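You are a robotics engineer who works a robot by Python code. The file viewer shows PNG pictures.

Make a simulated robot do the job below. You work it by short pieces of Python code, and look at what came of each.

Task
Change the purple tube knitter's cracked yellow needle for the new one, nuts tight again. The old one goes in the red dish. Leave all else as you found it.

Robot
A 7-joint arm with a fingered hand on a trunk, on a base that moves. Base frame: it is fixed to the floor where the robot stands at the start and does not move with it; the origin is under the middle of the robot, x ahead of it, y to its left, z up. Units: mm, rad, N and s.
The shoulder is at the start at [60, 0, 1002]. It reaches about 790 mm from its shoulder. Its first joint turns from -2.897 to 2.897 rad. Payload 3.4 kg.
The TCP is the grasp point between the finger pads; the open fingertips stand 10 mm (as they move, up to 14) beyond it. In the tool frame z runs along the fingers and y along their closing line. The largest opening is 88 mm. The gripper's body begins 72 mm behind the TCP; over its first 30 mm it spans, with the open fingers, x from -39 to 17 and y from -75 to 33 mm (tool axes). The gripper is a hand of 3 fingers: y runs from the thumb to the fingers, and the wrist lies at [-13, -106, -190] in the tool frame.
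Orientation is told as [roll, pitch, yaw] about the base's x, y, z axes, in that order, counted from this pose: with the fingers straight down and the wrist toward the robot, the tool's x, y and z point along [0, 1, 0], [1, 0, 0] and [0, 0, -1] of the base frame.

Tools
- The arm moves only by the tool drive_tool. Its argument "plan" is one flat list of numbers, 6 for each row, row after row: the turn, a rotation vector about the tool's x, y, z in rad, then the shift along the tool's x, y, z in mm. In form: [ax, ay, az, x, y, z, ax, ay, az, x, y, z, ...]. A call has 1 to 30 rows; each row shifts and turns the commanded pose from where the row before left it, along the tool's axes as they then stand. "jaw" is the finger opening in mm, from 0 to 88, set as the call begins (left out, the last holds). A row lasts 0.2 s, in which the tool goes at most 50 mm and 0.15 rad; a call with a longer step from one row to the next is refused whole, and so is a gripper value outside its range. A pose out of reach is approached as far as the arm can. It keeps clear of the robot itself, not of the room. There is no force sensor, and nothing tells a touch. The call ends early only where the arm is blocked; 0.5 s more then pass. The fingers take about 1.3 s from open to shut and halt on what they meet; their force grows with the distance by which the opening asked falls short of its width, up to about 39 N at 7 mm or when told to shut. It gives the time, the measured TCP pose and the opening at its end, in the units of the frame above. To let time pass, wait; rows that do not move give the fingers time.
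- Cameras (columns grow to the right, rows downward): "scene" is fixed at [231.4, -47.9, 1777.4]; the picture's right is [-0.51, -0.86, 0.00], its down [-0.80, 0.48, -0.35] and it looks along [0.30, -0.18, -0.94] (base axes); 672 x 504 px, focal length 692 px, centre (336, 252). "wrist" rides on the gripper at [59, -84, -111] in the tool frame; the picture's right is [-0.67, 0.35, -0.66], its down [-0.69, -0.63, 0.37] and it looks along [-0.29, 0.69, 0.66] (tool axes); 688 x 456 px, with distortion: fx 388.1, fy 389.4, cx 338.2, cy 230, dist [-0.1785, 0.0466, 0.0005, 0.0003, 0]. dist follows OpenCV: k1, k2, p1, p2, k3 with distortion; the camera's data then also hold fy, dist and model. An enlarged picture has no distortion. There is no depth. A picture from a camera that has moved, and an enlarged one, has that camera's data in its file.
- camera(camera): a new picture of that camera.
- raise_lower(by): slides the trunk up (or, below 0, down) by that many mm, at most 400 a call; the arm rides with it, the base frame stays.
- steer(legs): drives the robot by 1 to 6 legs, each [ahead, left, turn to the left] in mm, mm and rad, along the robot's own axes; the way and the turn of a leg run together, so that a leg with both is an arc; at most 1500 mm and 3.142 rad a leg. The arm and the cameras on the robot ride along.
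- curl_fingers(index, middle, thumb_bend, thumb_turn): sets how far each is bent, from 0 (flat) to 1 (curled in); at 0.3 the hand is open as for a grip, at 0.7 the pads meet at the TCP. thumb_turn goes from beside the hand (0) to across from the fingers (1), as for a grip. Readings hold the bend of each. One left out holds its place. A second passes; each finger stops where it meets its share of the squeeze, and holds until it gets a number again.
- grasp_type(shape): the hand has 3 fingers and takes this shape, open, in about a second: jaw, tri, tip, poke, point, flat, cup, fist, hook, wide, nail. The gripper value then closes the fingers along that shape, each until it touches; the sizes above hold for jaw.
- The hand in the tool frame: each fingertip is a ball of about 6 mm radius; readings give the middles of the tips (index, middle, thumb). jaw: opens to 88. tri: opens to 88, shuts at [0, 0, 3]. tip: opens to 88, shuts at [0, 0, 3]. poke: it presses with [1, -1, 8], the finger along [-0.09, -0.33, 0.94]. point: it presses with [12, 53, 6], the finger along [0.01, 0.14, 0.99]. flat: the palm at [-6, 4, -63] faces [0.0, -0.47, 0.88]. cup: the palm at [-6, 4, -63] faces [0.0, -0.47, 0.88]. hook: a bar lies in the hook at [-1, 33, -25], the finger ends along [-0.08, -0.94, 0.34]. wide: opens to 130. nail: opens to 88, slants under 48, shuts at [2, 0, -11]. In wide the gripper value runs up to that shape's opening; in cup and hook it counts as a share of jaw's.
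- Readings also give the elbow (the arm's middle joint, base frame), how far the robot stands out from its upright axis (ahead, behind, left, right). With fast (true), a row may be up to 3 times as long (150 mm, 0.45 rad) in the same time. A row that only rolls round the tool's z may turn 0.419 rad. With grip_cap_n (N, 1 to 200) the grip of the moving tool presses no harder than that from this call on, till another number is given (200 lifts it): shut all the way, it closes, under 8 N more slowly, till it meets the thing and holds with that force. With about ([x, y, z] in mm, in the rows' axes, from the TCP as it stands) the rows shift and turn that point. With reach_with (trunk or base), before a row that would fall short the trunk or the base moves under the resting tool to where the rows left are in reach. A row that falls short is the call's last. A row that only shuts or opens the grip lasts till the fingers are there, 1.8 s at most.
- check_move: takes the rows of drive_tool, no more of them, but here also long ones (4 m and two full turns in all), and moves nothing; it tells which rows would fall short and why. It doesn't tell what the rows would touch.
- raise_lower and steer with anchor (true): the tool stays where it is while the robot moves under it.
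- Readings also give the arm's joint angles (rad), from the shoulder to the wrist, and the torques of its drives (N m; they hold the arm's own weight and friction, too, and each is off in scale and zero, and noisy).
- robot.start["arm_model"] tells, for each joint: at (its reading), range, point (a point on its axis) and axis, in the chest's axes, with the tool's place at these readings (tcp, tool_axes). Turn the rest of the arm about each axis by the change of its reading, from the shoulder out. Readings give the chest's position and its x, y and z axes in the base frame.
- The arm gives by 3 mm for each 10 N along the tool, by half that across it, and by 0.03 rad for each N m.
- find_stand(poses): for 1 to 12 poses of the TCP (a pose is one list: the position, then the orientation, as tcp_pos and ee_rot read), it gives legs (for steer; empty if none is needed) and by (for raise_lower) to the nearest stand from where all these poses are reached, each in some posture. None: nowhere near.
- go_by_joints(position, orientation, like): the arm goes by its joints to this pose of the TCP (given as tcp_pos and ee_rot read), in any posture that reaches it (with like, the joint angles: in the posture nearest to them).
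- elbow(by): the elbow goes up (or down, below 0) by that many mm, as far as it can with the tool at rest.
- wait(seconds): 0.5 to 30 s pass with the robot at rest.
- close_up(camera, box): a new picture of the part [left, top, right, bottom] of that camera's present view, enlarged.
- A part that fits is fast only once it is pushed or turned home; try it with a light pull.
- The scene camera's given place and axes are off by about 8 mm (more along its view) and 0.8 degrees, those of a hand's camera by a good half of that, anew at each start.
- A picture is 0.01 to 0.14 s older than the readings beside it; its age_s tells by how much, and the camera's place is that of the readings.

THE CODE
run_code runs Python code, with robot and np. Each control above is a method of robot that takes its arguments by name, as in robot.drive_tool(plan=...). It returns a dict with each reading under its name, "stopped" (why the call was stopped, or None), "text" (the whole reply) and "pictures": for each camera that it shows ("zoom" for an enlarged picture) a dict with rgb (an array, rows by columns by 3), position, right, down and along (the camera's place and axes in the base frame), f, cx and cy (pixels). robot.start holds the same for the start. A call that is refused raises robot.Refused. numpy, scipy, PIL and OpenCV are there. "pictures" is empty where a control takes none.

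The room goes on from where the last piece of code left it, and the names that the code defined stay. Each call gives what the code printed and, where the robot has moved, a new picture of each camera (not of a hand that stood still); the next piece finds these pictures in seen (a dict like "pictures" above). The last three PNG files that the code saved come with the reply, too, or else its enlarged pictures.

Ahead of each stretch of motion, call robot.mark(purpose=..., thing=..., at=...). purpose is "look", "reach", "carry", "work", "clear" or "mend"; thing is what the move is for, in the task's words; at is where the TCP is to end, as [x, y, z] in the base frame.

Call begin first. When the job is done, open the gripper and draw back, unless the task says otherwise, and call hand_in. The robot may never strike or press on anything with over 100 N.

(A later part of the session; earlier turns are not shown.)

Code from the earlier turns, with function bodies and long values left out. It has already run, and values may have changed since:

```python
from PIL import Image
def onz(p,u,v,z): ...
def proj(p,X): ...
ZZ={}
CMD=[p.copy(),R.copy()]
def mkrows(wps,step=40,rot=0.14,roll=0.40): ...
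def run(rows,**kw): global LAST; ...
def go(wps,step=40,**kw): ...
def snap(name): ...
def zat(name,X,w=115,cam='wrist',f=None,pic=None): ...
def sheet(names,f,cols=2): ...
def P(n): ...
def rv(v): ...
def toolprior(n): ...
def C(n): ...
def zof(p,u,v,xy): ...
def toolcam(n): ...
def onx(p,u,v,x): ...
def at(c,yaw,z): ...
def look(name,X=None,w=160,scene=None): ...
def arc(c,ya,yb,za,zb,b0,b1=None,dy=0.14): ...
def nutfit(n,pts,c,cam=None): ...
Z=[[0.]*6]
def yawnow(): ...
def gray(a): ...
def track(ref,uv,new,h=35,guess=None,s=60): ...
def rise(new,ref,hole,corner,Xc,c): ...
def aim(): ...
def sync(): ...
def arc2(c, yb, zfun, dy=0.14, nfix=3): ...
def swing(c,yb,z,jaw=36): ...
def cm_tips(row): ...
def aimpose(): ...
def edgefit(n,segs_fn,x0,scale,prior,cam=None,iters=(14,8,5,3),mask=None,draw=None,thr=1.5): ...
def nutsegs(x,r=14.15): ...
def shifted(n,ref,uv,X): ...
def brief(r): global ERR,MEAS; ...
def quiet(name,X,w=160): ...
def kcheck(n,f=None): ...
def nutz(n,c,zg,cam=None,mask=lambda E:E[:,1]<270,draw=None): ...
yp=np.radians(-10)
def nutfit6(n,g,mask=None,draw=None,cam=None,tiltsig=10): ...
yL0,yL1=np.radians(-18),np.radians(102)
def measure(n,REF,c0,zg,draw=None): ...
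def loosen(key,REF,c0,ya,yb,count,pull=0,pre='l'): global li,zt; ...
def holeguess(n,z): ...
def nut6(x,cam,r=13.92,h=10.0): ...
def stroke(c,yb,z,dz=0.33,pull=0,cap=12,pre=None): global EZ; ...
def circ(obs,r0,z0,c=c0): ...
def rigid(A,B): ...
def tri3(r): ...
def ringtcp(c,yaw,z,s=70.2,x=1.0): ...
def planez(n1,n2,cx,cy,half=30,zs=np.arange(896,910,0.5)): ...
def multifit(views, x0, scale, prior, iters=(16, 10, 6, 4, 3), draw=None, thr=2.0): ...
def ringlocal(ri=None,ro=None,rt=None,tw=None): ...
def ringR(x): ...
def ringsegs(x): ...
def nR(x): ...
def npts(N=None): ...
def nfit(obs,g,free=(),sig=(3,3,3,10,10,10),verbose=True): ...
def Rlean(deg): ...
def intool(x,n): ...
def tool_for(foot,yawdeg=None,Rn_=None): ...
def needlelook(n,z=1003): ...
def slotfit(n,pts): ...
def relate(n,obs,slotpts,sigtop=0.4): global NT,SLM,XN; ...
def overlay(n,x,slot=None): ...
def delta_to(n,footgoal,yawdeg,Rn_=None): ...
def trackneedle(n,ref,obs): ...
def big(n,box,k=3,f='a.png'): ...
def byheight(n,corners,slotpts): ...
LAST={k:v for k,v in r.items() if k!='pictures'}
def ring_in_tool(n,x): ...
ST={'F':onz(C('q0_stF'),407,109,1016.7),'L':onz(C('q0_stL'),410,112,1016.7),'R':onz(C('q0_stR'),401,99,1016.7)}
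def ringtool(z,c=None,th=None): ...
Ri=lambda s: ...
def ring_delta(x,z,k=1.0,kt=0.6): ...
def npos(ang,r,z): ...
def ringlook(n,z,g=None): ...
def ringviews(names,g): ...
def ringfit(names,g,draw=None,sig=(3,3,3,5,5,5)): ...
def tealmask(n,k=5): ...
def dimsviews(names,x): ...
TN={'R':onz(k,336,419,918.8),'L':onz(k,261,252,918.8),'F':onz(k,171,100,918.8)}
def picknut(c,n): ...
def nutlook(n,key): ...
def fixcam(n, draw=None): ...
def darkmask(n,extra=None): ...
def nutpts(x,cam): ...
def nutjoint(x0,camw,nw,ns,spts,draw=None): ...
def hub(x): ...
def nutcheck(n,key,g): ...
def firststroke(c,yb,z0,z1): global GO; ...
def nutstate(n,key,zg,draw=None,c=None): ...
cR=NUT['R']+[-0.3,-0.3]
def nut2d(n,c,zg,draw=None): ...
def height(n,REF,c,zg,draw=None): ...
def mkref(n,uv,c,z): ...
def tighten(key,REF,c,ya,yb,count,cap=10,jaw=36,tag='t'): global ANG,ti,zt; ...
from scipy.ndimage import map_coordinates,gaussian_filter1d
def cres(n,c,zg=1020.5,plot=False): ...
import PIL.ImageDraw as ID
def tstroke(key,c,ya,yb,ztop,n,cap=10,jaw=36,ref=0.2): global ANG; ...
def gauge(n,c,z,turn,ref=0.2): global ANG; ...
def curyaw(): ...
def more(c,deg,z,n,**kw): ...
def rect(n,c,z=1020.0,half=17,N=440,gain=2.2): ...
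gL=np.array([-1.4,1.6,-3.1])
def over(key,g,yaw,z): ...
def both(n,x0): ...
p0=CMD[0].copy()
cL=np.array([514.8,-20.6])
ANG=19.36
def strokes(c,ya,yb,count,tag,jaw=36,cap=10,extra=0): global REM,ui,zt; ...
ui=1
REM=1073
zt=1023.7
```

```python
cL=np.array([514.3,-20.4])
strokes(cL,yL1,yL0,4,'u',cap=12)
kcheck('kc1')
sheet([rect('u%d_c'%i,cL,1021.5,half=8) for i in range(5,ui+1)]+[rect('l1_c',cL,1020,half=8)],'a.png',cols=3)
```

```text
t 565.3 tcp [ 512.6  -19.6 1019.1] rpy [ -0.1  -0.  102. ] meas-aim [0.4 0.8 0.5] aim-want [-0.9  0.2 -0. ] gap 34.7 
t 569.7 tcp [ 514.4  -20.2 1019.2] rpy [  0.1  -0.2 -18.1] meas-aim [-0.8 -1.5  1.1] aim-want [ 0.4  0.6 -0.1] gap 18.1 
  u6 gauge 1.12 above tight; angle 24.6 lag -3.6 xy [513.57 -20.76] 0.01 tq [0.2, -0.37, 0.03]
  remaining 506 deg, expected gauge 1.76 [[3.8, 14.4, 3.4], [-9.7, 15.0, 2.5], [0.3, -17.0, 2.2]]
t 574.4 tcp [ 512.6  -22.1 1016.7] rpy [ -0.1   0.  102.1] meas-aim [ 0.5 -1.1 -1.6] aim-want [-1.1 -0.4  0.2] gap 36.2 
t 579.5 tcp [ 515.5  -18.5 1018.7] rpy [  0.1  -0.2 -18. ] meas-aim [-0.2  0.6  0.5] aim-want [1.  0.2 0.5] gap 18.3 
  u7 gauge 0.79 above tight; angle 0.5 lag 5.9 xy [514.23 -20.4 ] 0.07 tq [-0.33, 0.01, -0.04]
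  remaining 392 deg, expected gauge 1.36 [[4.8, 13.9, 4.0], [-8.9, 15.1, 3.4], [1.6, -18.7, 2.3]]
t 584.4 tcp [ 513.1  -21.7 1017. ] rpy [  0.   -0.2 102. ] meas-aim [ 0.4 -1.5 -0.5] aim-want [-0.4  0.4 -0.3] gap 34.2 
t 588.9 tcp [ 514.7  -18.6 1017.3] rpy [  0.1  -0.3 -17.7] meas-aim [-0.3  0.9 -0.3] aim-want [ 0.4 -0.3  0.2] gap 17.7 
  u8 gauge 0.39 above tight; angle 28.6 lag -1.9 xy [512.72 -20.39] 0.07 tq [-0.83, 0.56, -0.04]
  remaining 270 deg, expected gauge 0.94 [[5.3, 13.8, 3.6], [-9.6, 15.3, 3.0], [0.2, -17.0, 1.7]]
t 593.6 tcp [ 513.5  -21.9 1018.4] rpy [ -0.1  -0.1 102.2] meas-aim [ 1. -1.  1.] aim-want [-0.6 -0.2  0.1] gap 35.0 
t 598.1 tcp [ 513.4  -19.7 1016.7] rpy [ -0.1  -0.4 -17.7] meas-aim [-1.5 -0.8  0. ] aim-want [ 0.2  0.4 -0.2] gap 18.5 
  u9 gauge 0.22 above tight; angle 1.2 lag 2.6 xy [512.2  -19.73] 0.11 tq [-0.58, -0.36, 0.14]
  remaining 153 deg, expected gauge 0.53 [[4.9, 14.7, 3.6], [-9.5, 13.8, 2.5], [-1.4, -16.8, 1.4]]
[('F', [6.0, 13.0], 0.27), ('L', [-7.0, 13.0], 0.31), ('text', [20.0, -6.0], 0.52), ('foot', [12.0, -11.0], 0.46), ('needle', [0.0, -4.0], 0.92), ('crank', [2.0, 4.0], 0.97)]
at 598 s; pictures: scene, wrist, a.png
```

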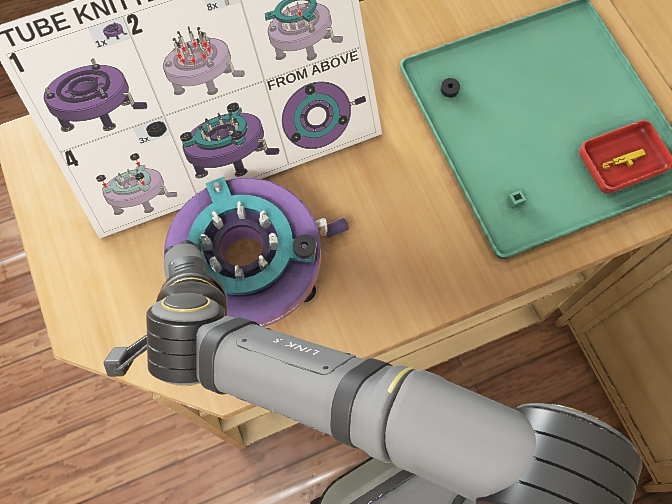

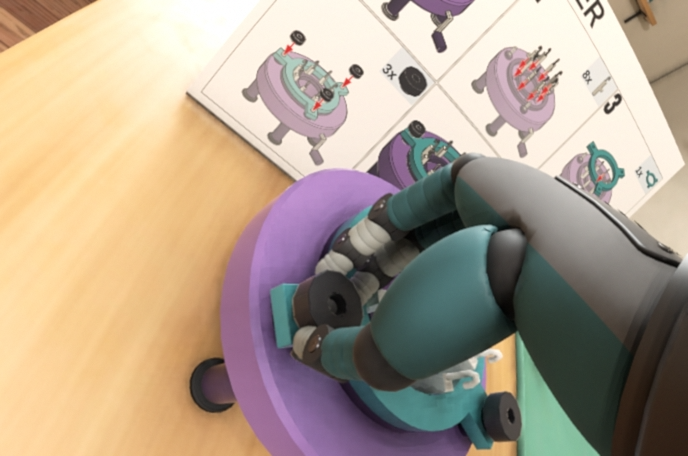

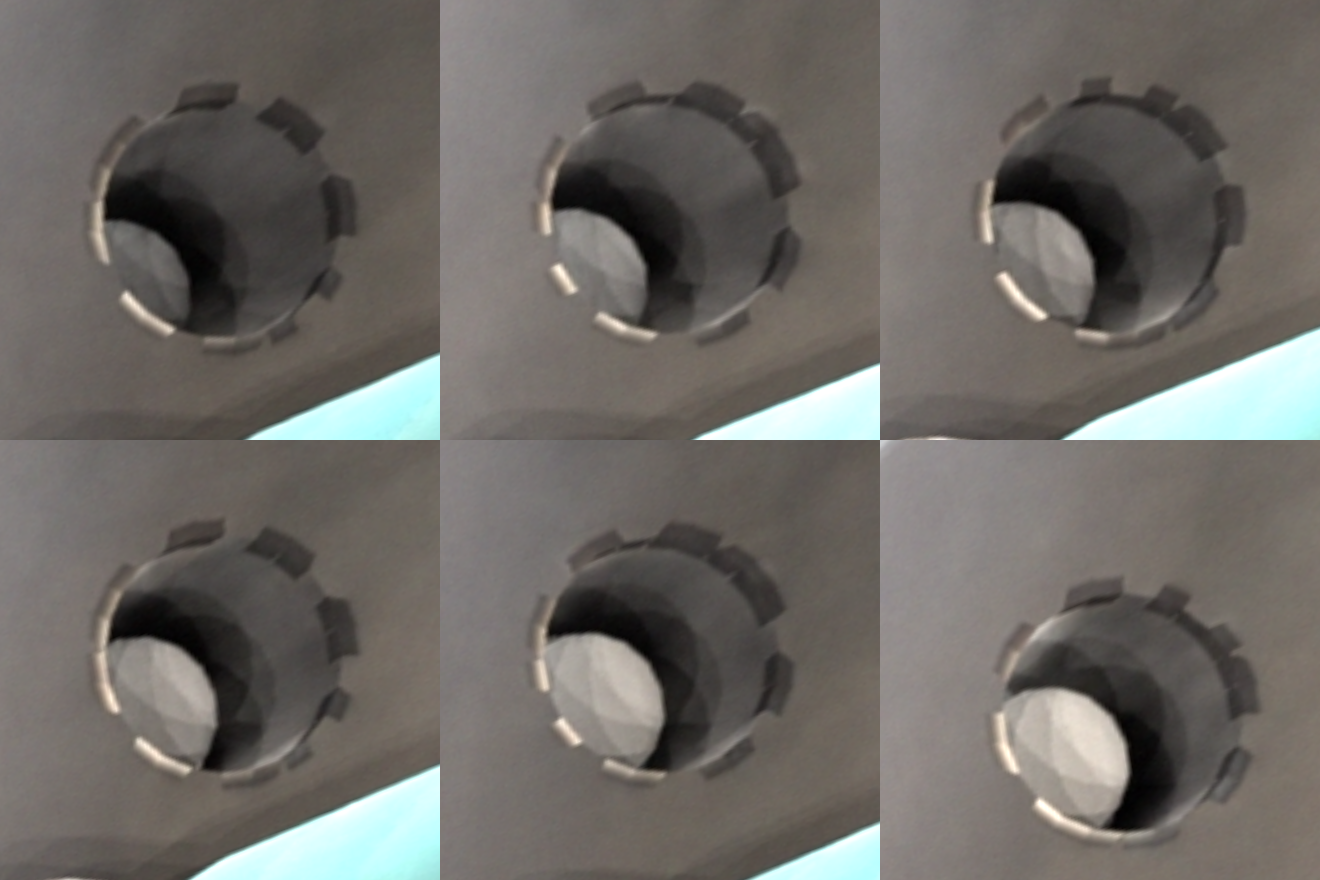

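```python
cL=np.array([514.0,-20.4])
strokes(cL,yL1,yL0,1,'u',cap=13)
print(REM)
swing(cL,np.radians(62),1016.4,jaw=36)
stroke(cL,np.radians(12),1016.4,dz=-0.1,cap=22)
gauge('u11a',cL,1020,50);print(LAST['fingertips'])
kcheck('kc1')
sheet([rect(n,cL,1020,half=8) for n in ['u10_c','u11a_c','l1_c']],'a.png',cols=3)
```

```text
t 603.0 tcp [ 513.3  -22.  1018.8] rpy [ -0.1   0.  102.2] meas-aim [ 1.1 -1.4  1.1] aim-want [-0.6  0.   0.7] gap 34.0 
t 607.2 tcp [ 514.4  -17.7 1018.5] rpy [ -0.1  -0.3 -17.7] meas-aim [-0.6  1.1  1.7] aim-want [0.6 0.4 0.2] gap 18.9 
  u10 gauge -0.07 above tight; angle 23.4 lag -7.8 xy [513.72 -21.16] 0.1 tq [-0.57, 0.7, 0.18]
  remaining 25 deg, expected gauge 0.09 [[5.0, 13.2, 3.4], [-9.0, 15.9, 2.7], [-3.0, -17.2, 2.3]]
24.93870866517362
t 610.7 tcp [ 512.3  -21.3 1017.3] rpy [-0.1 -0.1 61.8] meas-aim [ 0.1 -1.2  0.6] aim-want [-0.8 -0.3  0.3] gap 36.3 
t 613.9 tcp [ 513.6  -16.5 1016.9] rpy [ 0.1 -0.1 12.6] meas-aim [-0.7  2.8  0.8] aim-want [ 0.5 -0.1 -0.2] gap 18.2 
  u11a gauge 0.03 above tight; angle 25.3 lag 21.9 xy [515.2 -21.3] 0.11 tq [-0.65, 0.57, 0.04]
[[4.4, 11.2, 2.3], [-9.5, 17.0, 3.0], [-2.7, -16.2, 1.9]]
[('F', [9.0, 9.0], 0.25), ('L', [18.0, 3.0], 0.38), ('text', [-20.0, -4.0], 0.09), ('foot', [-11.0, 3.0], 0.51), ('needle', [0.0, -8.0], 0.93), ('crank', [3.0, 6.0], 0.89)]
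at 614 s; pictures: scene, wrist, a.png
```

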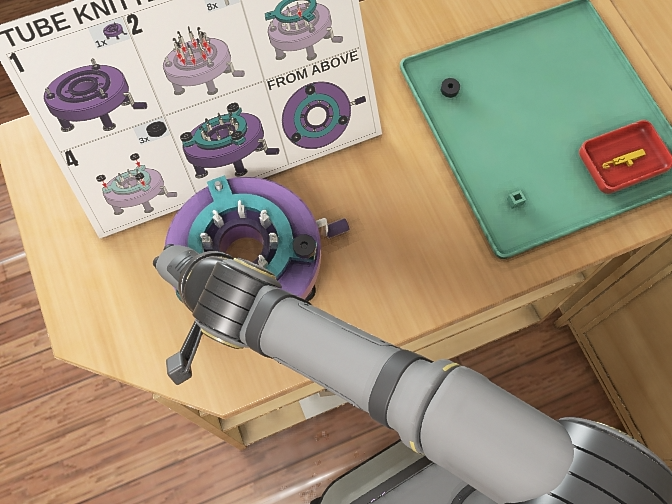

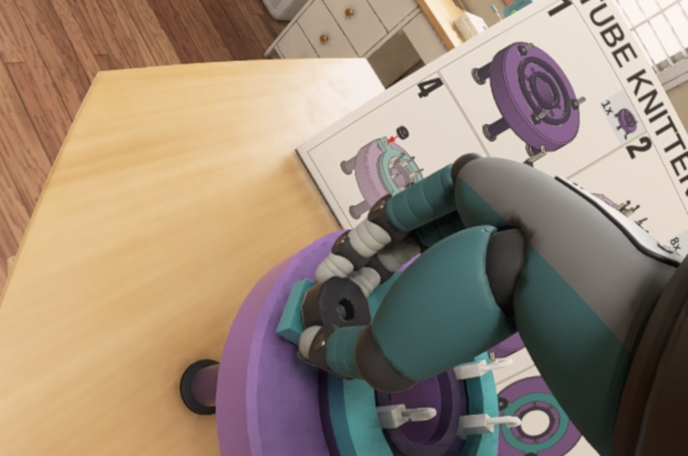

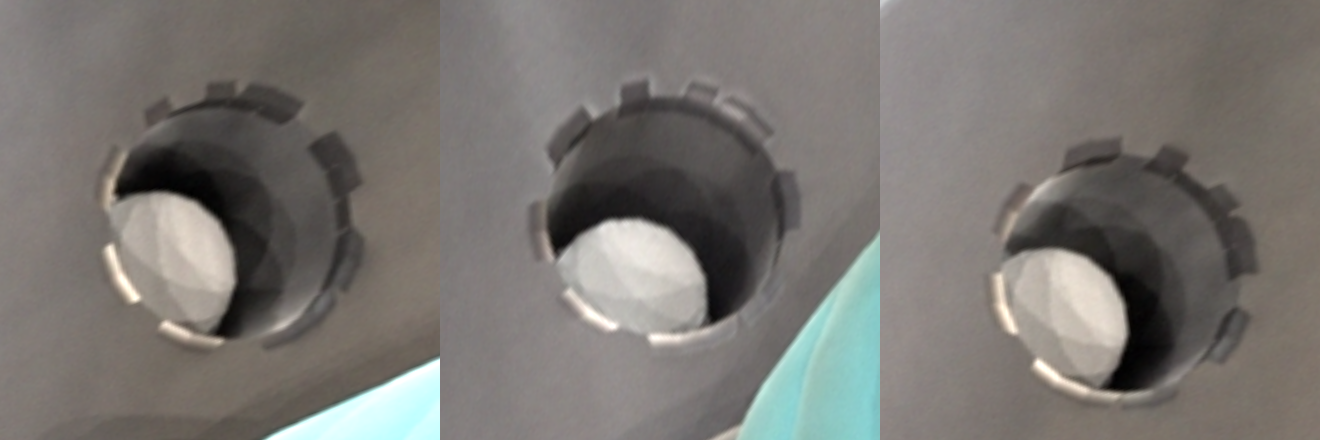

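```python
cL=np.array([514.6,-21.2])
swing(cL,np.radians(50),1016.2,jaw=36)
gauge('u12o',cL,1020,0);print(LAST['fingertips'])
kcheck('kc1')
zat('u12s',ST['L'],w=84,cam='scene')
sheet(['u11a_c','u12o_c','kc1','u12s'],'a.png')
```

```text
t 616.5 tcp [ 512.2  -20.5 1016.4] rpy [-0.2  0.  50.1] meas-aim [-1.  -0.   0.7] aim-want [-0.5 -0.  -0.4] gap 37.0 
  u12o gauge 0.23 above tight; angle 7.2 lag 11.9 xy [515.01 -21.42] 0.1 tq [0.21, -0.14, -0.01]
[[5.1, 23.5, 2.4], [-9.1, 24.9, 3.0], [-0.8, -25.3, 1.9]]
[('F', [9.0, 9.0], 0.25), ('L', [-5.0, -8.0], 0.29), ('text', [-20.0, 14.0], 0.29), ('foot', [-6.0, -6.0], 0.99), ('needle', [-20.0, -18.0], 0.39), ('crank', [6.0, 3.0], 0.86)]
at 616 s; pictures: scene, wrist, a.png
```

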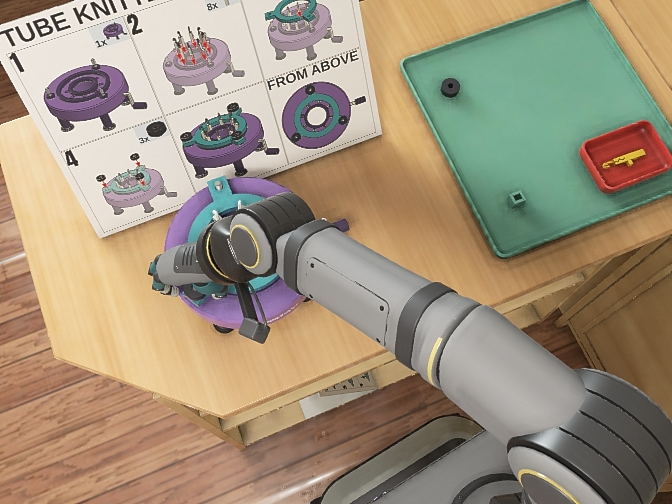

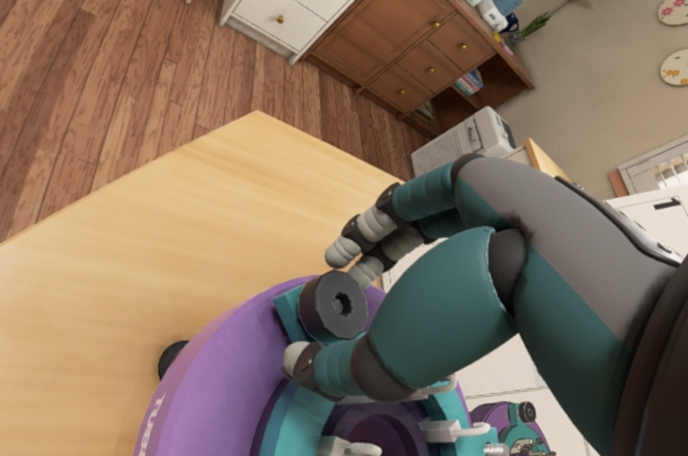

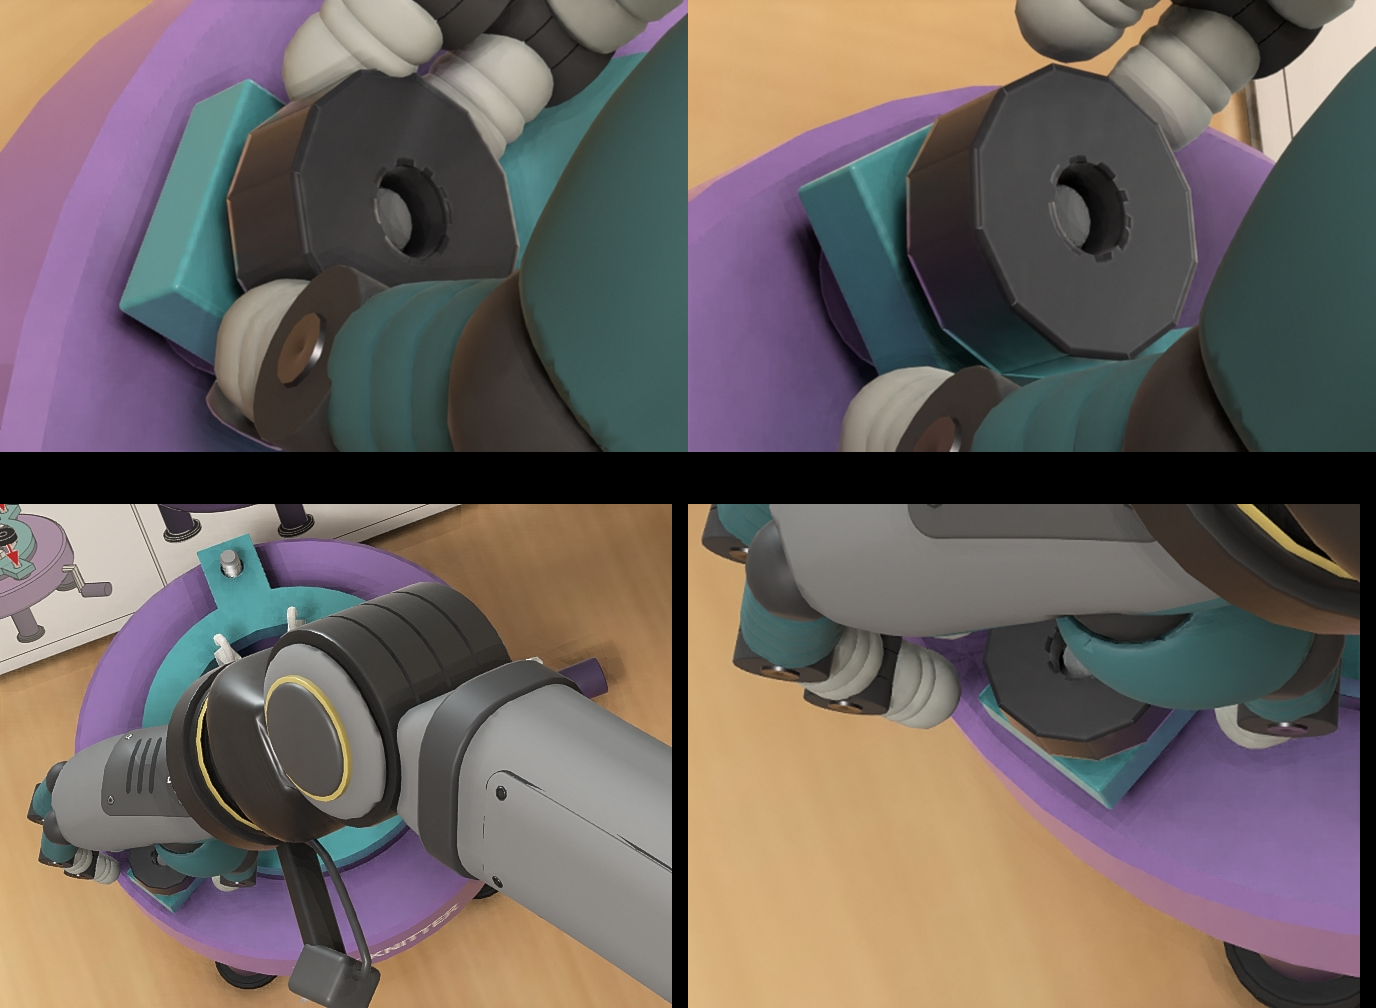

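```python
def polar(n,c,z=1020.0,r0=4.05,r1=4.45):
    uv,ang,xy,e=nut2d(n,c,z);cam=C(n);th=np.radians(np.arange(360));im=ZZ[n][0]['rgb'].astype(float).mean(2)
    out=[]
    for r in np.arange(3.0,6.0,0.05):
        U=proj(cam,np.c_[xy[0]+r*np.cos(th),xy[1]+r*np.sin(th),np.full(360,z)]);out.append(map_coordinates(im,[U[:,1],U[:,0]],order=1))
    o=np.clip(np.array(out)[::-1]*2.2,0,255).astype(np.uint8);return np.repeat(np.repeat(o,3,1),2,0)[...,None].repeat(3,2)
sheet([rect(n,cL,1020,half=8) for n in ['u10_c','u11a_c','u12o_c','l1_c','u1_c','t12o_c']],'a.png',cols=3)
for n in ['u10_c','u11a_c','u12o_c']:
    dd=[];print(nut2d(n,cL,1020,dd))
print([k for k in ZZ if k.startswith('l')][:20])
```

```text
(array([400.96, 219.96]), np.float64(23.250102806074985), array([513.82, -21.27]), np.float64(0.1))
(array([409.83, 210.09]), np.float64(10.097416221087729), array([515.18, -21.3 ]), np.float64(0.1))
(array([402.68, 208.98]), np.float64(7.238741466008141), array([515.01, -21.42]), np.float64(0.1))
['l0_c', 'l0_R', 'l0_sh', 'l0_s', 'l1_c', 'l2_c', 'l3_c', 'l4_c', 'l5_c', 'l6_c', 'l7_c', 'l8_c', 'l9_c', 'l10_c', 'l11_c']
at 616 s; pictures: a.png
```

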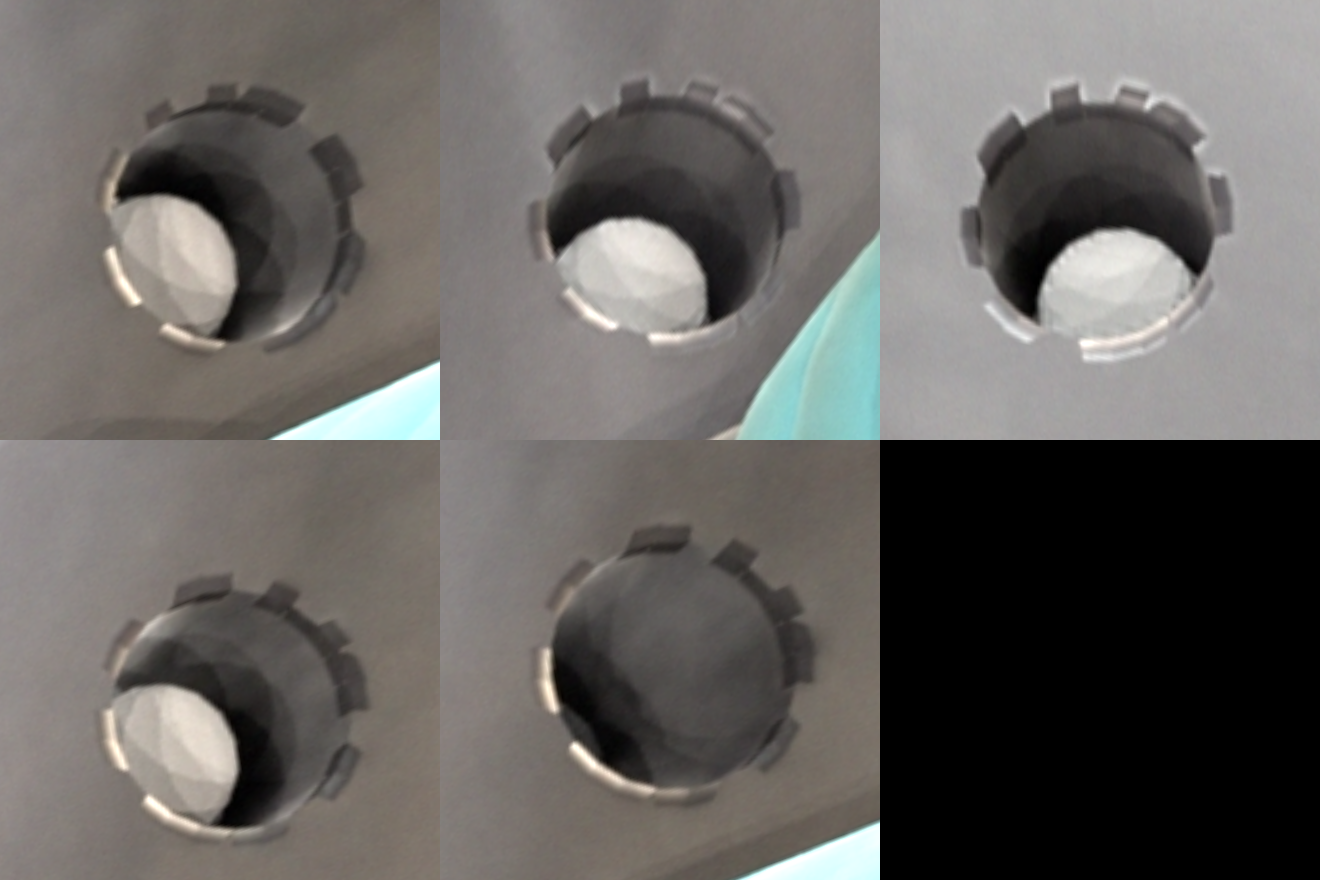

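```python
cL2=np.array([515.3,-22.2])
go([(at(cL2,np.radians(50),1016.0)+[0.3,0,0],np.radians(50))])
stroke(cL2,np.radians(25),1016.0,dz=-0.1,cap=24)
gauge('u12a',cL,1020,25);print(LAST['fingertips'])
kcheck('kc1')
sheet([rect(n,cL,1020,half=8) for n in ['u12o_c','u12a_c','l1_c']]+['u12a_c'],'a.png',cols=2)
```

```text
t 616.9 tcp [ 513.3  -21.3 1016.5] rpy [-0.3  0.  50. ] meas-aim [-1.4  0.2  0.6] aim-want [ 0. -0. -0.] gap 37.0 
t 619.6 tcp [ 512.9  -17.9 1016.7] rpy [ 0.  -0.5 25.4] meas-aim [-1.9  3.1 -0.2] aim-want [-0.  0.  1.] gap 18.0 
  u12a gauge 0.13 above tight; angle 6.9 lag -5.4 xy [516.06 -22.51] 0.06 tq [-0.47, -0.72, 0.01]
[[6.1, 12.6, 2.1], [-9.9, 16.3, 4.2], [0.3, -14.8, 2.7]]
[('F', [12.0, 6.0], 0.25), ('L', [6.0, -20.0], 0.24), ('text', [20.0, 4.0], 0.49), ('foot', [9.0, -7.0], 0.57), ('needle', [2.0, -11.0], 0.85), ('crank', [4.0, 6.0], 0.88)]
at 620 s; pictures: scene, wrist, a.png
```

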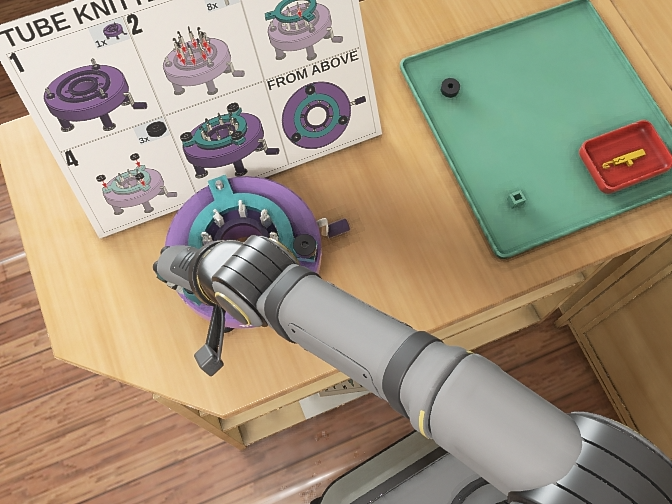

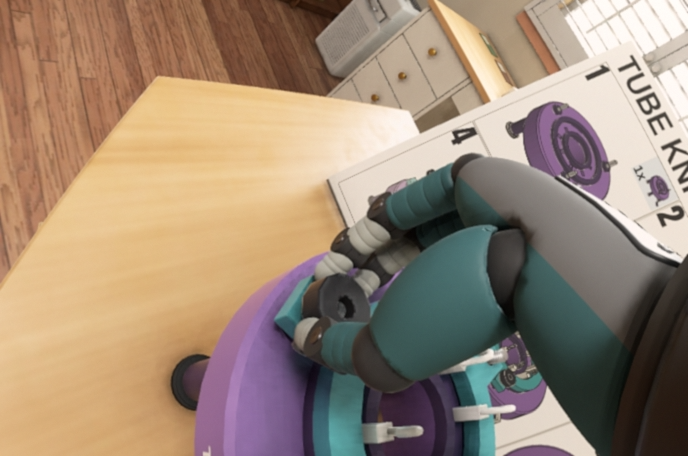

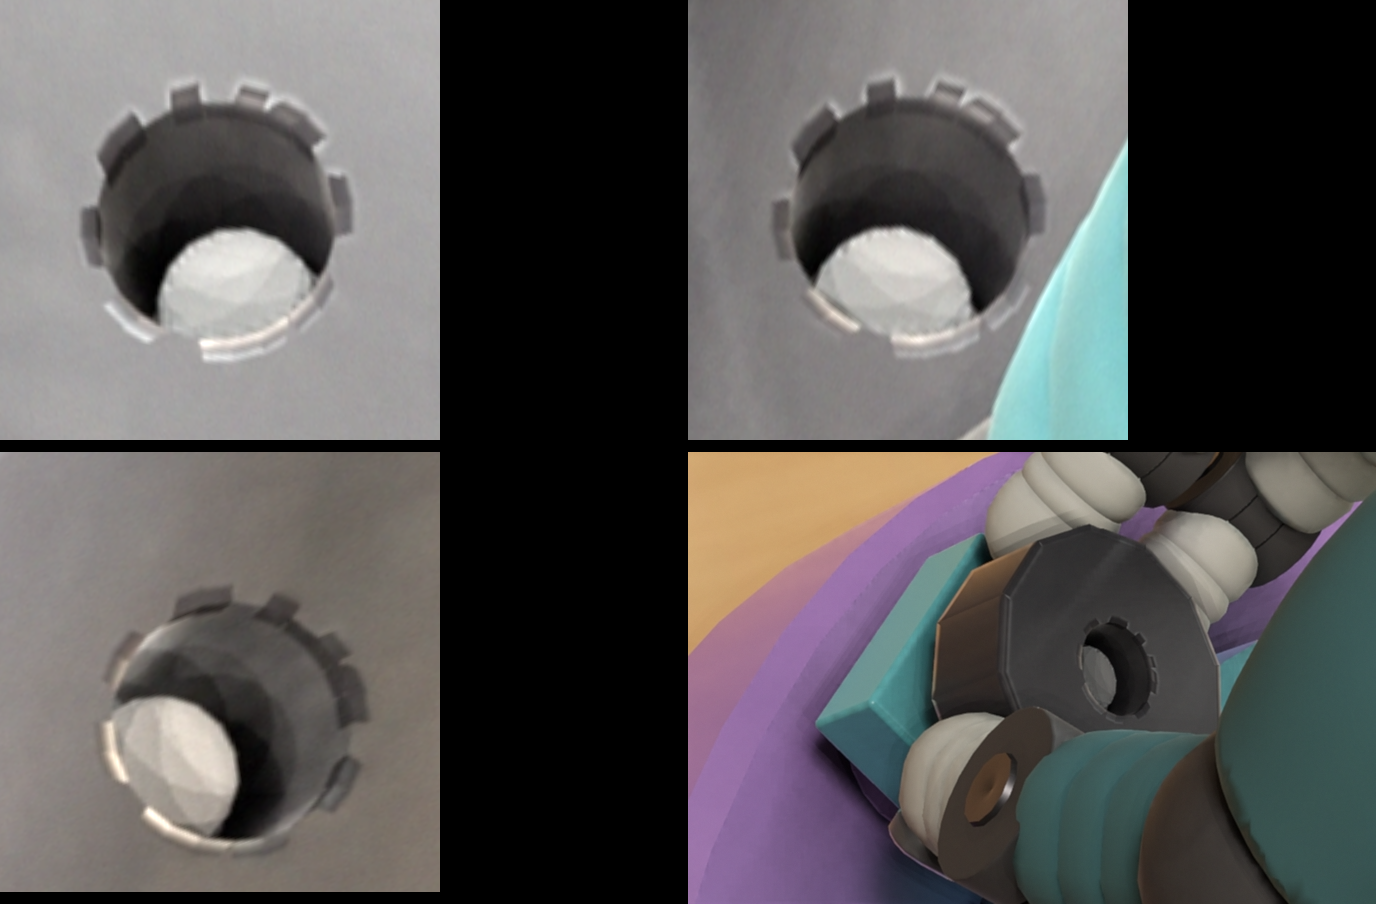

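```python
from scipy.optimize import least_squares
def depth(n,c,z=1020.0,rs=None,show=None):
    uv,ang,xy,e=nut2d(n,c,z);cam=C(n);im=ZZ[n][0]['rgb'].astype(float).mean(2)
    v=xy-cam['position'][:2];tn=np.linalg.norm(v)/(cam['position'][2]-z);v/=np.linalg.norm(v);a0=np.arctan2(v[1],v[0])
    def prof(ctr,a,rr,zz_):
        U=proj(cam,np.c_[ctr[0]+rr*np.cos(a),ctr[1]+rr*np.sin(a),np.full(len(rr),zz_)]);return map_coordinates(im,[U[:,1],U[:,0]],order=3),U
    # stud top edge, far arc
    P=[];rr=np.arange(1.6,4.4,0.02)
    for a in a0+np.radians(np.arange(-50,51,4)):
        p,U=prof(xy,a,rr,z-3.3);g=gaussian_filter1d(p,3,order=1);i=np.argmin(g[5:-5])+5;P.append(U[i])
    P=np.array(P)
    # bore rim: far side from the step between the wall and the chamfer marks is weak; use the near rim over the stud and the side rims
    Q=[];rr=np.arange(3.3,4.6,0.02)
    for a in a0+np.radians(np.r_[np.arange(70,125,4),np.arange(-122,-68,4)]):
        p,U=prof(xy,a,rr,z);g=gaussian_filter1d(p,3,order=1);i=np.argmax(g[5:-5])+5;Q.append(U[i])
    def res(x):
        X=np.array([onz(cam,u,w,z-x[0]) for u,w in P]);return np.linalg.norm(X[:,:2]-xy,axis=1)-(rs or x[1])
    r=least_squares(res,[3.3,3.0],loss='soft_l1',f_scale=0.05)
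    if show is not None:
        I=Image.fromarray(ZZ[n][0]['rgb']);d_=ID.Draw(I)
        for u,w in P:d_.point((u,w),fill=(255,0,0))
        d_.point(tuple(uv),fill=(0,255,0))
        show.append(np.array(I.crop((uv[0]-70,uv[1]-70,uv[0]+70,uv[1]+70)).resize((420,420),0)))
    return round(r.x[0],2),round(r.x[1],2),round(float(np.std(r.fun)),3),round(ang,1),round(e,2),round(tn,2)
S=[]
for n,c_ in [('g1_c',[496.8,-156]),('t12o_c',cR),('t12a_c',cR),('t11c_c',cR),('l0_c',[515,-20]),('l1_c',[515,-20]),('l1_c',[514,-19]),('u10_c',cL),('u12o_c',cL),('u12a_c',cL),('f1_c',[621.8,-103])]:
    try: print(n,depth(n,np.array(c_,float)),depth(n,np.array(c_,float),rs=3.0,show=S))
    except Exception as e:print(n,e)
sheet(S,'a.png',cols=4)
```

```text
g1_c (np.float64(3.37), np.float64(2.99), 0.073, np.float64(28.9), np.float64(0.08), np.float64(0.97)) (np.float64(3.38), np.float64(3.0), 0.073, np.float64(28.9), np.float64(0.08), np.float64(0.97))
t12o_c (np.float64(3.24), np.float64(2.99), 0.057, np.float64(17.8), np.float64(0.16), np.float64(0.97)) (np.float64(3.26), np.float64(3.0), 0.057, np.float64(17.8), np.float64(0.16), np.float64(0.97))
t12a_c (np.float64(3.12), np.float64(2.97), 0.025, np.float64(18.6), np.float64(0.12), np.float64(0.98)) (np.float64(3.15), np.float64(3.0), 0.026, np.float64(18.6), np.float64(0.12), np.float64(0.98))
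t11c_c (np.float64(2.99), np.float64(2.96), 0.032, np.float64(30.0), np.float64(0.05), np.float64(0.96)) (np.float64(3.04), np.float64(3.0), 0.033, np.float64(30.0), np.float64(0.05), np.float64(0.96))
l0_c (np.float64(3.24), np.float64(2.95), 0.074, np.float64(2.8), np.float64(0.12), np.float64(0.78)) (np.float64(3.3), np.float64(3.0), 0.074, np.float64(2.8), np.float64(0.12), np.float64(0.78))
l1_c (np.float64(11.44), np.float64(10.18), 0.868, np.float64(24.2), np.float64(0.24), np.float64(0.97)) (np.float64(3.44), np.float64(3.0), 0.878, np.float64(24.2), np.float64(0.24), np.float64(0.97))
l1_c (np.float64(0.61), np.float64(1.43), 0.568, np.float64(20.8), np.float64(0.18), np.float64(0.96)) (np.float64(3.6), np.float64(3.0), 0.861, np.float64(20.8), np.float64(0.18), np.float64(0.96))
u10_c (np.float64(3.02), np.float64(2.82), 0.133, np.float64(23.3), np.float64(0.1), np.float64(0.98)) (np.float64(3.21), np.float64(3.0), 0.131, np.float64(23.3), np.float64(0.1), np.float64(0.98))
u12o_c (np.float64(3.48), np.float64(3.02), 0.077, np.float64(7.2), np.float64(0.1), np.float64(0.99)) (np.float64(3.45), np.float64(3.0), 0.077, np.float64(7.2), np.float64(0.1), np.float64(0.99))
u12a_c (np.float64(3.34), np.float64(2.99), 0.02, np.float64(6.9), np.float64(0.06), np.float64(1.0)) (np.float64(3.35), np.float64(3.0), 0.02, np.float64(6.9), np.float64(0.06), np.float64(1.0))
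f1_c (np.float64(3.04), np.float64(2.98), 0.05, np.float64(28.0), np.float64(0.01), np.float64(0.96)) (np.float64(3.07), np.float64(3.0), 0.05, np.float64(28.0), np.float64(0.01), np.float64(0.96))
at 620 s; pictures: a.png
```

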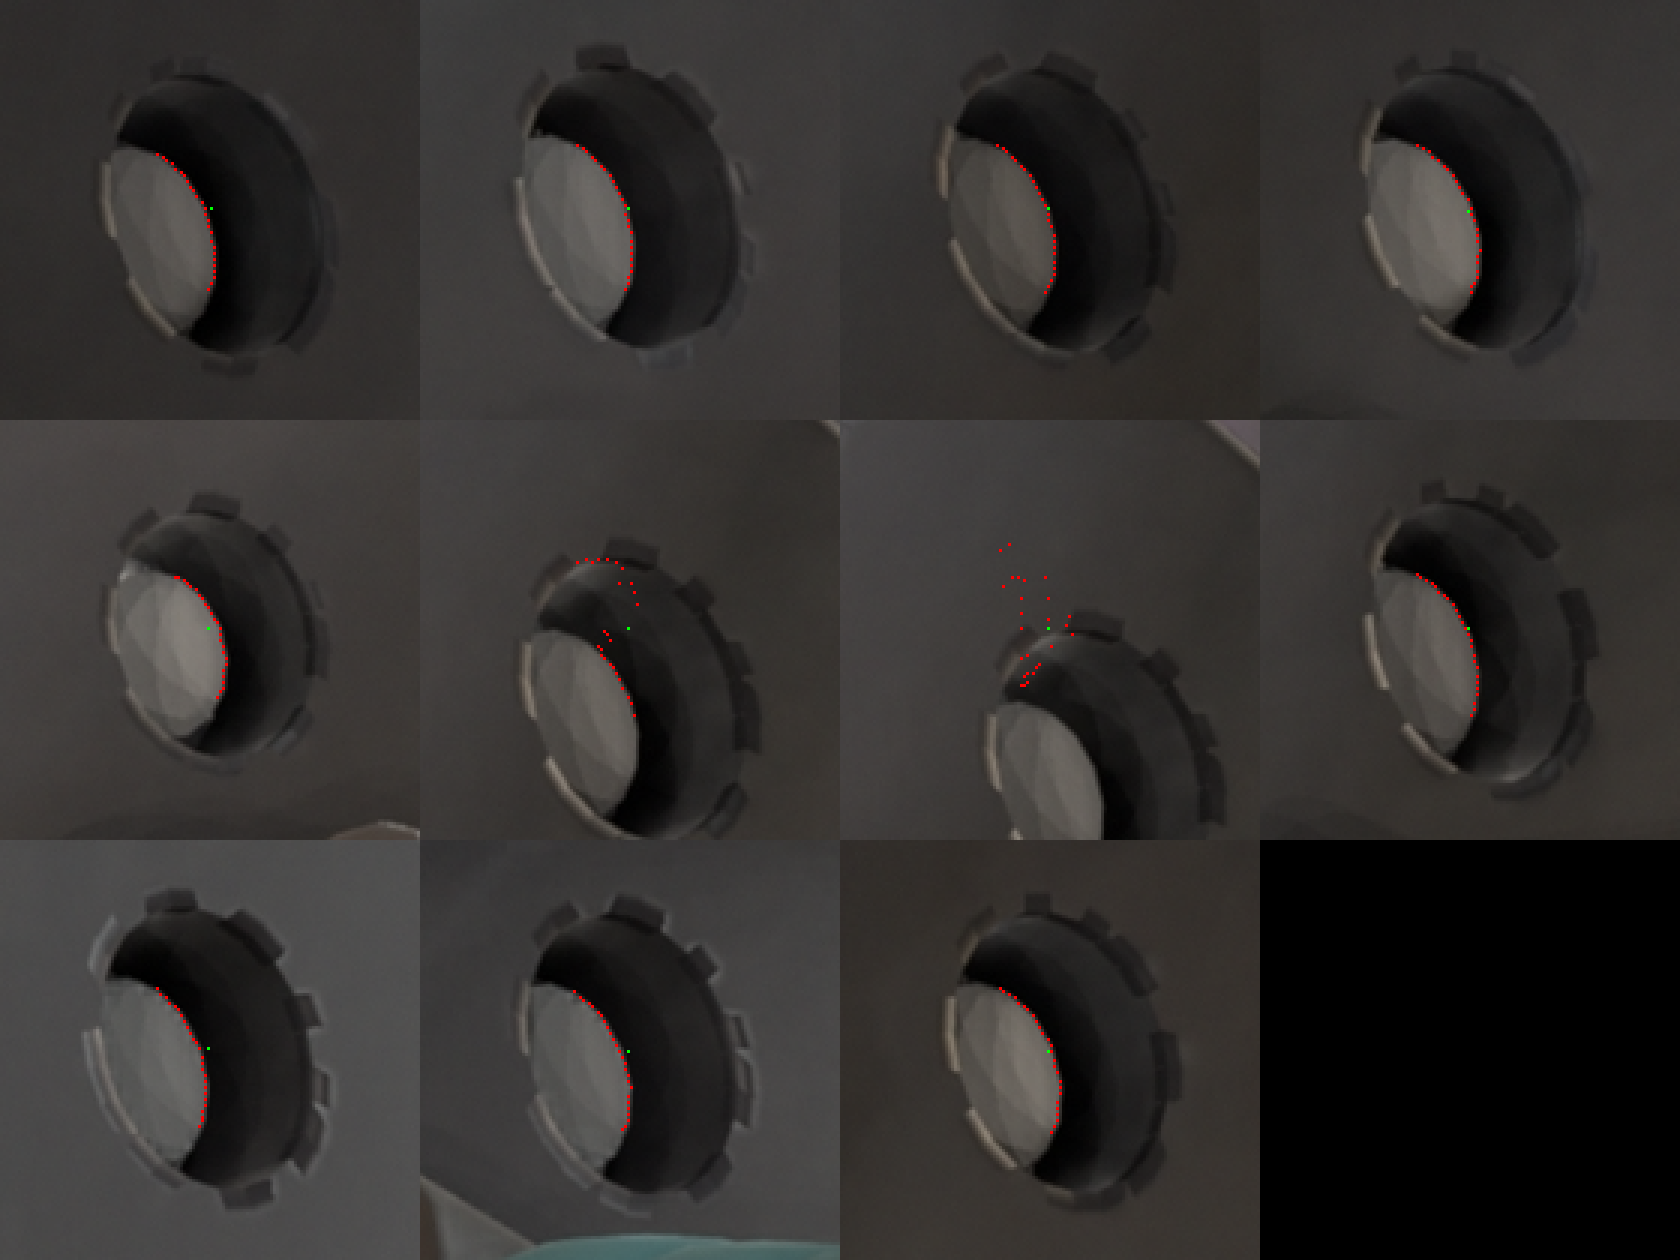

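```python
def depth2(n,c,z=1020.0,show=None,uv0=None,rb=None):
    cam=C(n);im=ZZ[n][0]['rgb'].astype(float).mean(2)
    if uv0 is None: uv,ang,xy,e=nut2d(n,c,z)
    else: xy=onz(cam,*uv0,z)[:2]
    def prof(ctr,a,rr,zz_):
        U=proj(cam,np.c_[ctr[0]+rr*np.cos(a),ctr[1]+rr*np.sin(a),np.full(len(rr),zz_)]);return map_coordinates(im,[U[:,1],U[:,0]],order=3),U
    r0=3.85
    for it,w in enumerate((0.6,0.35,0.25,0.2)):
        v=xy-cam['position'][:2];a0=np.arctan2(v[1],v[0])
        Q=[];rr=np.arange(r0-w-0.15,r0+w+0.15,0.015)
        for a in np.r_[np.arange(85,125,2),np.arange(-124,-84,2),np.arange(144,217,2)]:
            p,U=prof(xy,a0+np.radians(a),rr,z);g=gaussian_filter1d(p,3,order=1)
            near=143<a
            if near:
                g=-g
                # only in gaps between marks: outside must be as dark as the nut's top
                po,_=prof(xy,a0+np.radians(a),np.array([r0+0.25,r0+1.3]),z)
                if po[0]>po[1]+12: continue
            i=np.argmax(g[10:-10])+10;Q.append(U[i])
        Q=np.array(Q);X=np.array([onz(cam,u,w_,z)[:2] for u,w_ in Q])
        r=least_squares(lambda x:np.linalg.norm(X-x[:2],axis=1)-(rb or x[2]),np.r_[xy,r0],loss='soft_l1',f_scale=0.04);xy=r.x[:2];r0=rb or r.x[2]
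    P=[];rr=np.arange(1.8,4.2,0.02)
    for a in a0+np.radians(np.arange(-50,51,4)):
        p,U=prof(xy,a,rr,z-3.2);g=gaussian_filter1d(p,3,order=1);i=np.argmin(g[5:-5])+5;P.append(U[i])
    P=np.array(P)
    r2=least_squares(lambda x:np.linalg.norm(np.array([onz(cam,u,w,z-x[0]) for u,w in P])[:,:2]-xy,axis=1)-3.0,[3.2],loss='soft_l1',f_scale=0.05)
    if show is not None:
        uv=proj(cam,np.r_[xy,z])[0];I=Image.fromarray(ZZ[n][0]['rgb']);d_=ID.Draw(I)
        for u,w in P:d_.point((u,w),fill=(255,0,0))
        for u,w in Q:d_.point((u,w),fill=(0,255,0))
        show.append(np.array(I.crop((uv[0]-70,uv[1]-70,uv[0]+70,uv[1]+70)).resize((420,420),0)))
    return 'depth %.2f rb %.2f sd %.2f %.2f'%(r2.x[0],r0,np.std(r.fun),np.std(r2.fun))
S=[]
for n,c_,u0 in [('g1_c',[496.8,-156],None),('t12o_c',cR,None),('t12a_c',cR,None),('t11c_c',cR,None),('t10c_c',cR,None),('t9_c',cR,None),('l1_c',[515,-20],(395,216)),('u9_c',cL,None),('u10_c',cL,None),('u12o_c',cL,None),('u12a_c',cL,None),('f1_c',[621.8,-103],None)]:
    try: print(n,depth2(n,np.array(c_,float),uv0=u0),'|',depth2(n,np.array(c_,float),uv0=u0,rb=4.0,show=S))
    except Exception as e:print(n,e)
sheet(S,'a.png',cols=4)
```

```text
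g1_c depth 3.11 rb 4.19 sd 0.08 0.02 | depth 2.89 rb 4.00 sd 0.11 0.03
t12o_c depth 2.98 rb 4.13 sd 0.05 0.02 | depth 2.83 rb 4.00 sd 0.08 0.02
t12a_c depth 2.97 rb 4.17 sd 0.08 0.02 | depth 2.78 rb 4.00 sd 0.11 0.03
t11c_c depth 3.17 rb 4.19 sd 0.08 0.02 | depth 2.80 rb 4.00 sd 0.12 0.02
t10c_c depth 3.34 rb 4.20 sd 0.09 0.03 | depth 3.12 rb 4.00 sd 0.11 0.08
t9_c depth 3.51 rb 4.20 sd 0.05 0.02 | depth 3.10 rb 4.00 sd 0.12 0.02
l1_c depth 3.11 rb 4.07 sd 0.08 0.04 | depth 2.93 rb 4.00 sd 0.10 0.04
u9_c depth 3.40 rb 4.10 sd 0.08 0.04 | depth 3.13 rb 4.00 sd 0.11 0.04
u10_c depth 3.25 rb 4.18 sd 0.07 0.02 | depth 2.85 rb 4.00 sd 0.12 0.02
u12o_c depth 2.99 rb 4.13 sd 0.08 0.02 | depth 2.84 rb 4.00 sd 0.10 0.02
u12a_c depth 3.06 rb 4.20 sd 0.08 0.04 | depth 2.83 rb 4.00 sd 0.11 0.04
f1_c depth 3.25 rb 4.16 sd 0.06 0.02 | depth 2.86 rb 4.00 sd 0.10 0.02
at 620 s; pictures: a.png
```

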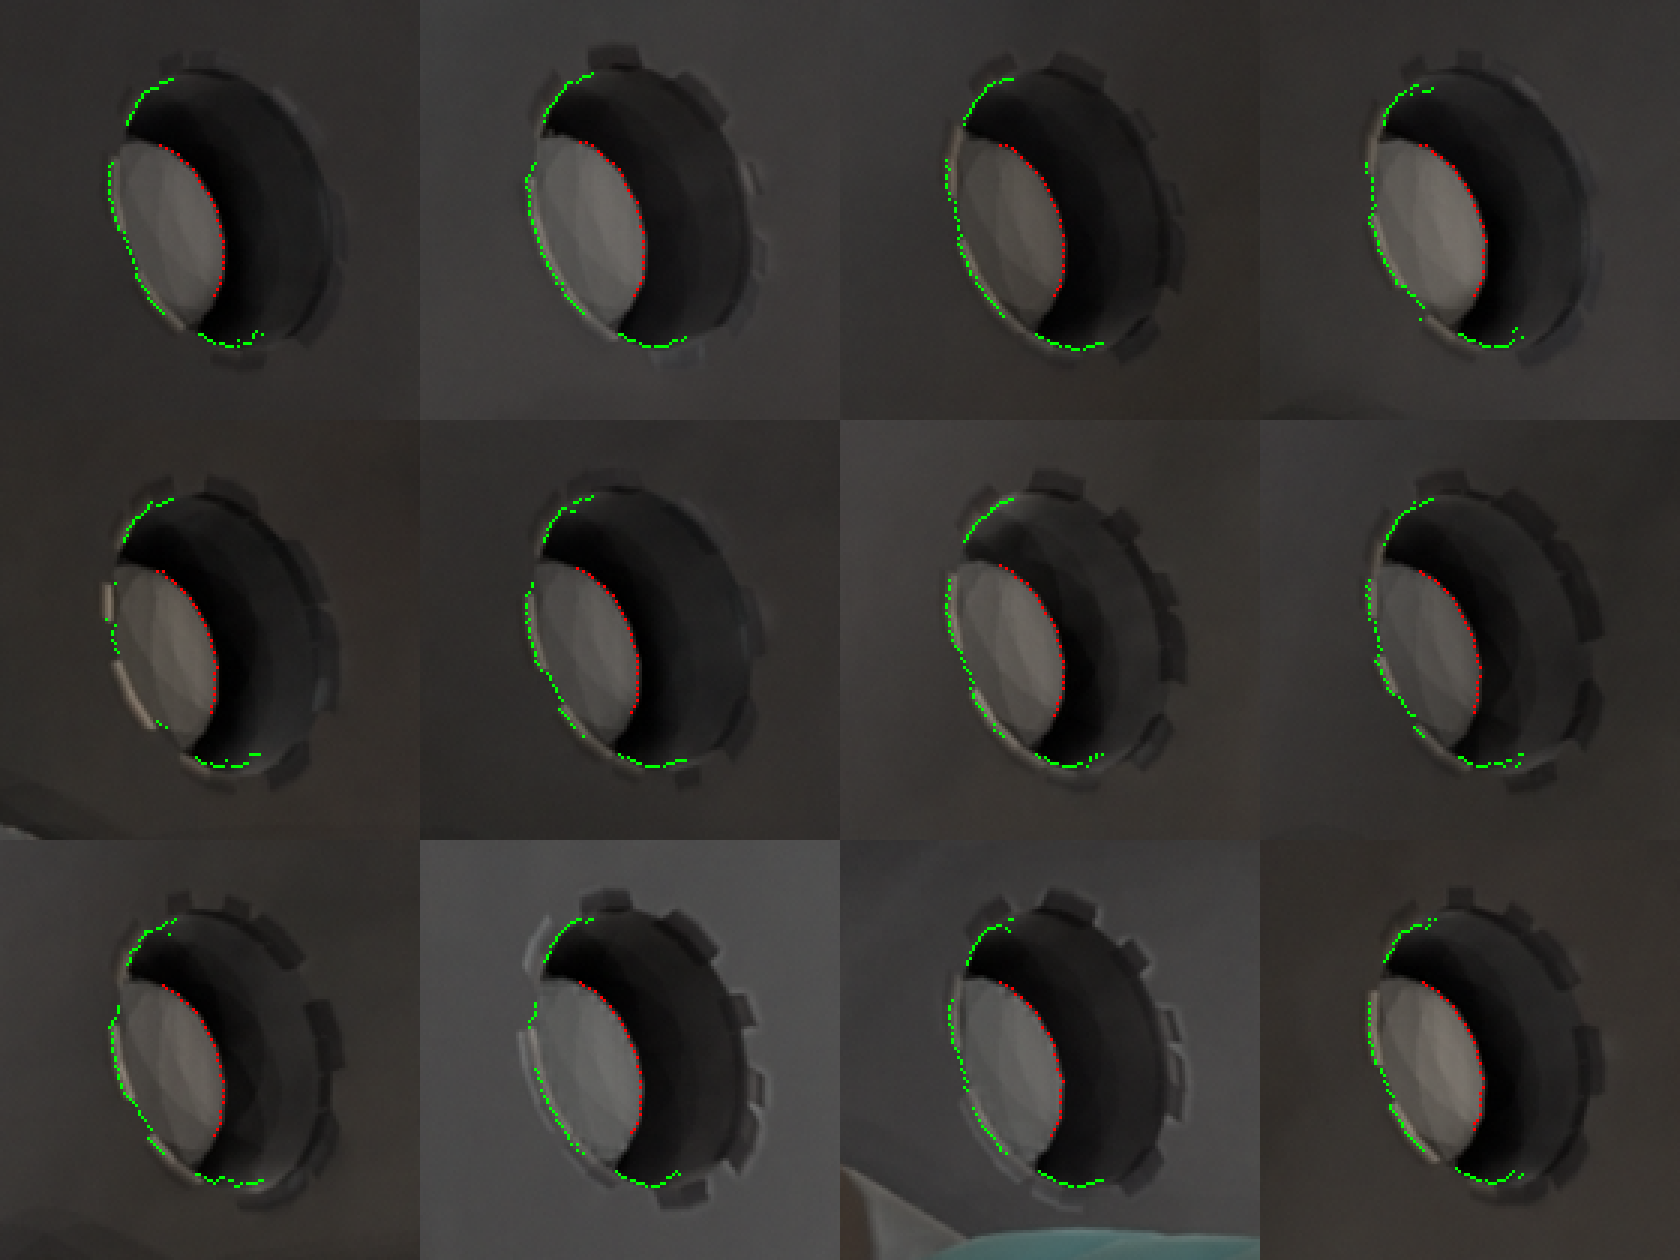

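```python
c=TN['F'][:2]+np.array([0.1,-0.2])
robot.mark(purpose="clear",thing="left nut",at=[512,-30,1058])
rows,p_,R_=mkrows([(np.r_[at(np.array([516,-22.3]),np.radians(25),1028)],CMD[1],12),(np.array([512,-28,1058.]),np.radians(22),20)])
run(Z+rows,jaw=36)
robot.mark(purpose="reach",thing="third nut",at=[float(c[0]),float(c[1]),914.8])
go([([535,-200,1064],np.radians(8),45),([585,-380,1030],np.radians(-5),45),(at(c,yp,965),yp,40),(at(c,yp,932),yp,17)])
d=snap('m3');zat('m3_c',np.r_[c,915],w=170,pic=d['w'])
D=[];print(nut2d('m3_c',c,918,D),c)
kcheck('kc3')
zat('sF',ST['F'],w=84,cam='scene')
sheet([D[0],'kc3','sF'],'a.png')
```

```text
t 621.9 tcp [ 510.5  -28.4 1057.4] rpy [-0.2 -0.1 22. ] meas-aim [-1.5 -0.1  0.2] aim-want [-0.  -0.3 -0.8] gap 35.7 
t 626.1 tcp [ 638.7 -477.2  933.2] rpy [  0.3  -0.1 -10.1] meas-aim [-0.3 -1.5  1.4] aim-want [-0.3  0.2 -0.2] gap 35.7 
(array([381.44, 223.45]), np.float64(4.229681747843278), array([ 638.51, -477.6 ]), np.float64(0.12)) [ 639.12 -477.14]
[('F', [11.0, 7.0], 0.21), ('L', [-5.0, -10.0], 0.98), ('text', [-8.0, -5.0], 0.94), ('foot', [-7.0, -8.0], 0.99), ('needle', [0.0, -10.0], 0.99), ('crank', [5.0, 5.0], 0.99)]
at 626 s; pictures: scene, wrist, a.png
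```

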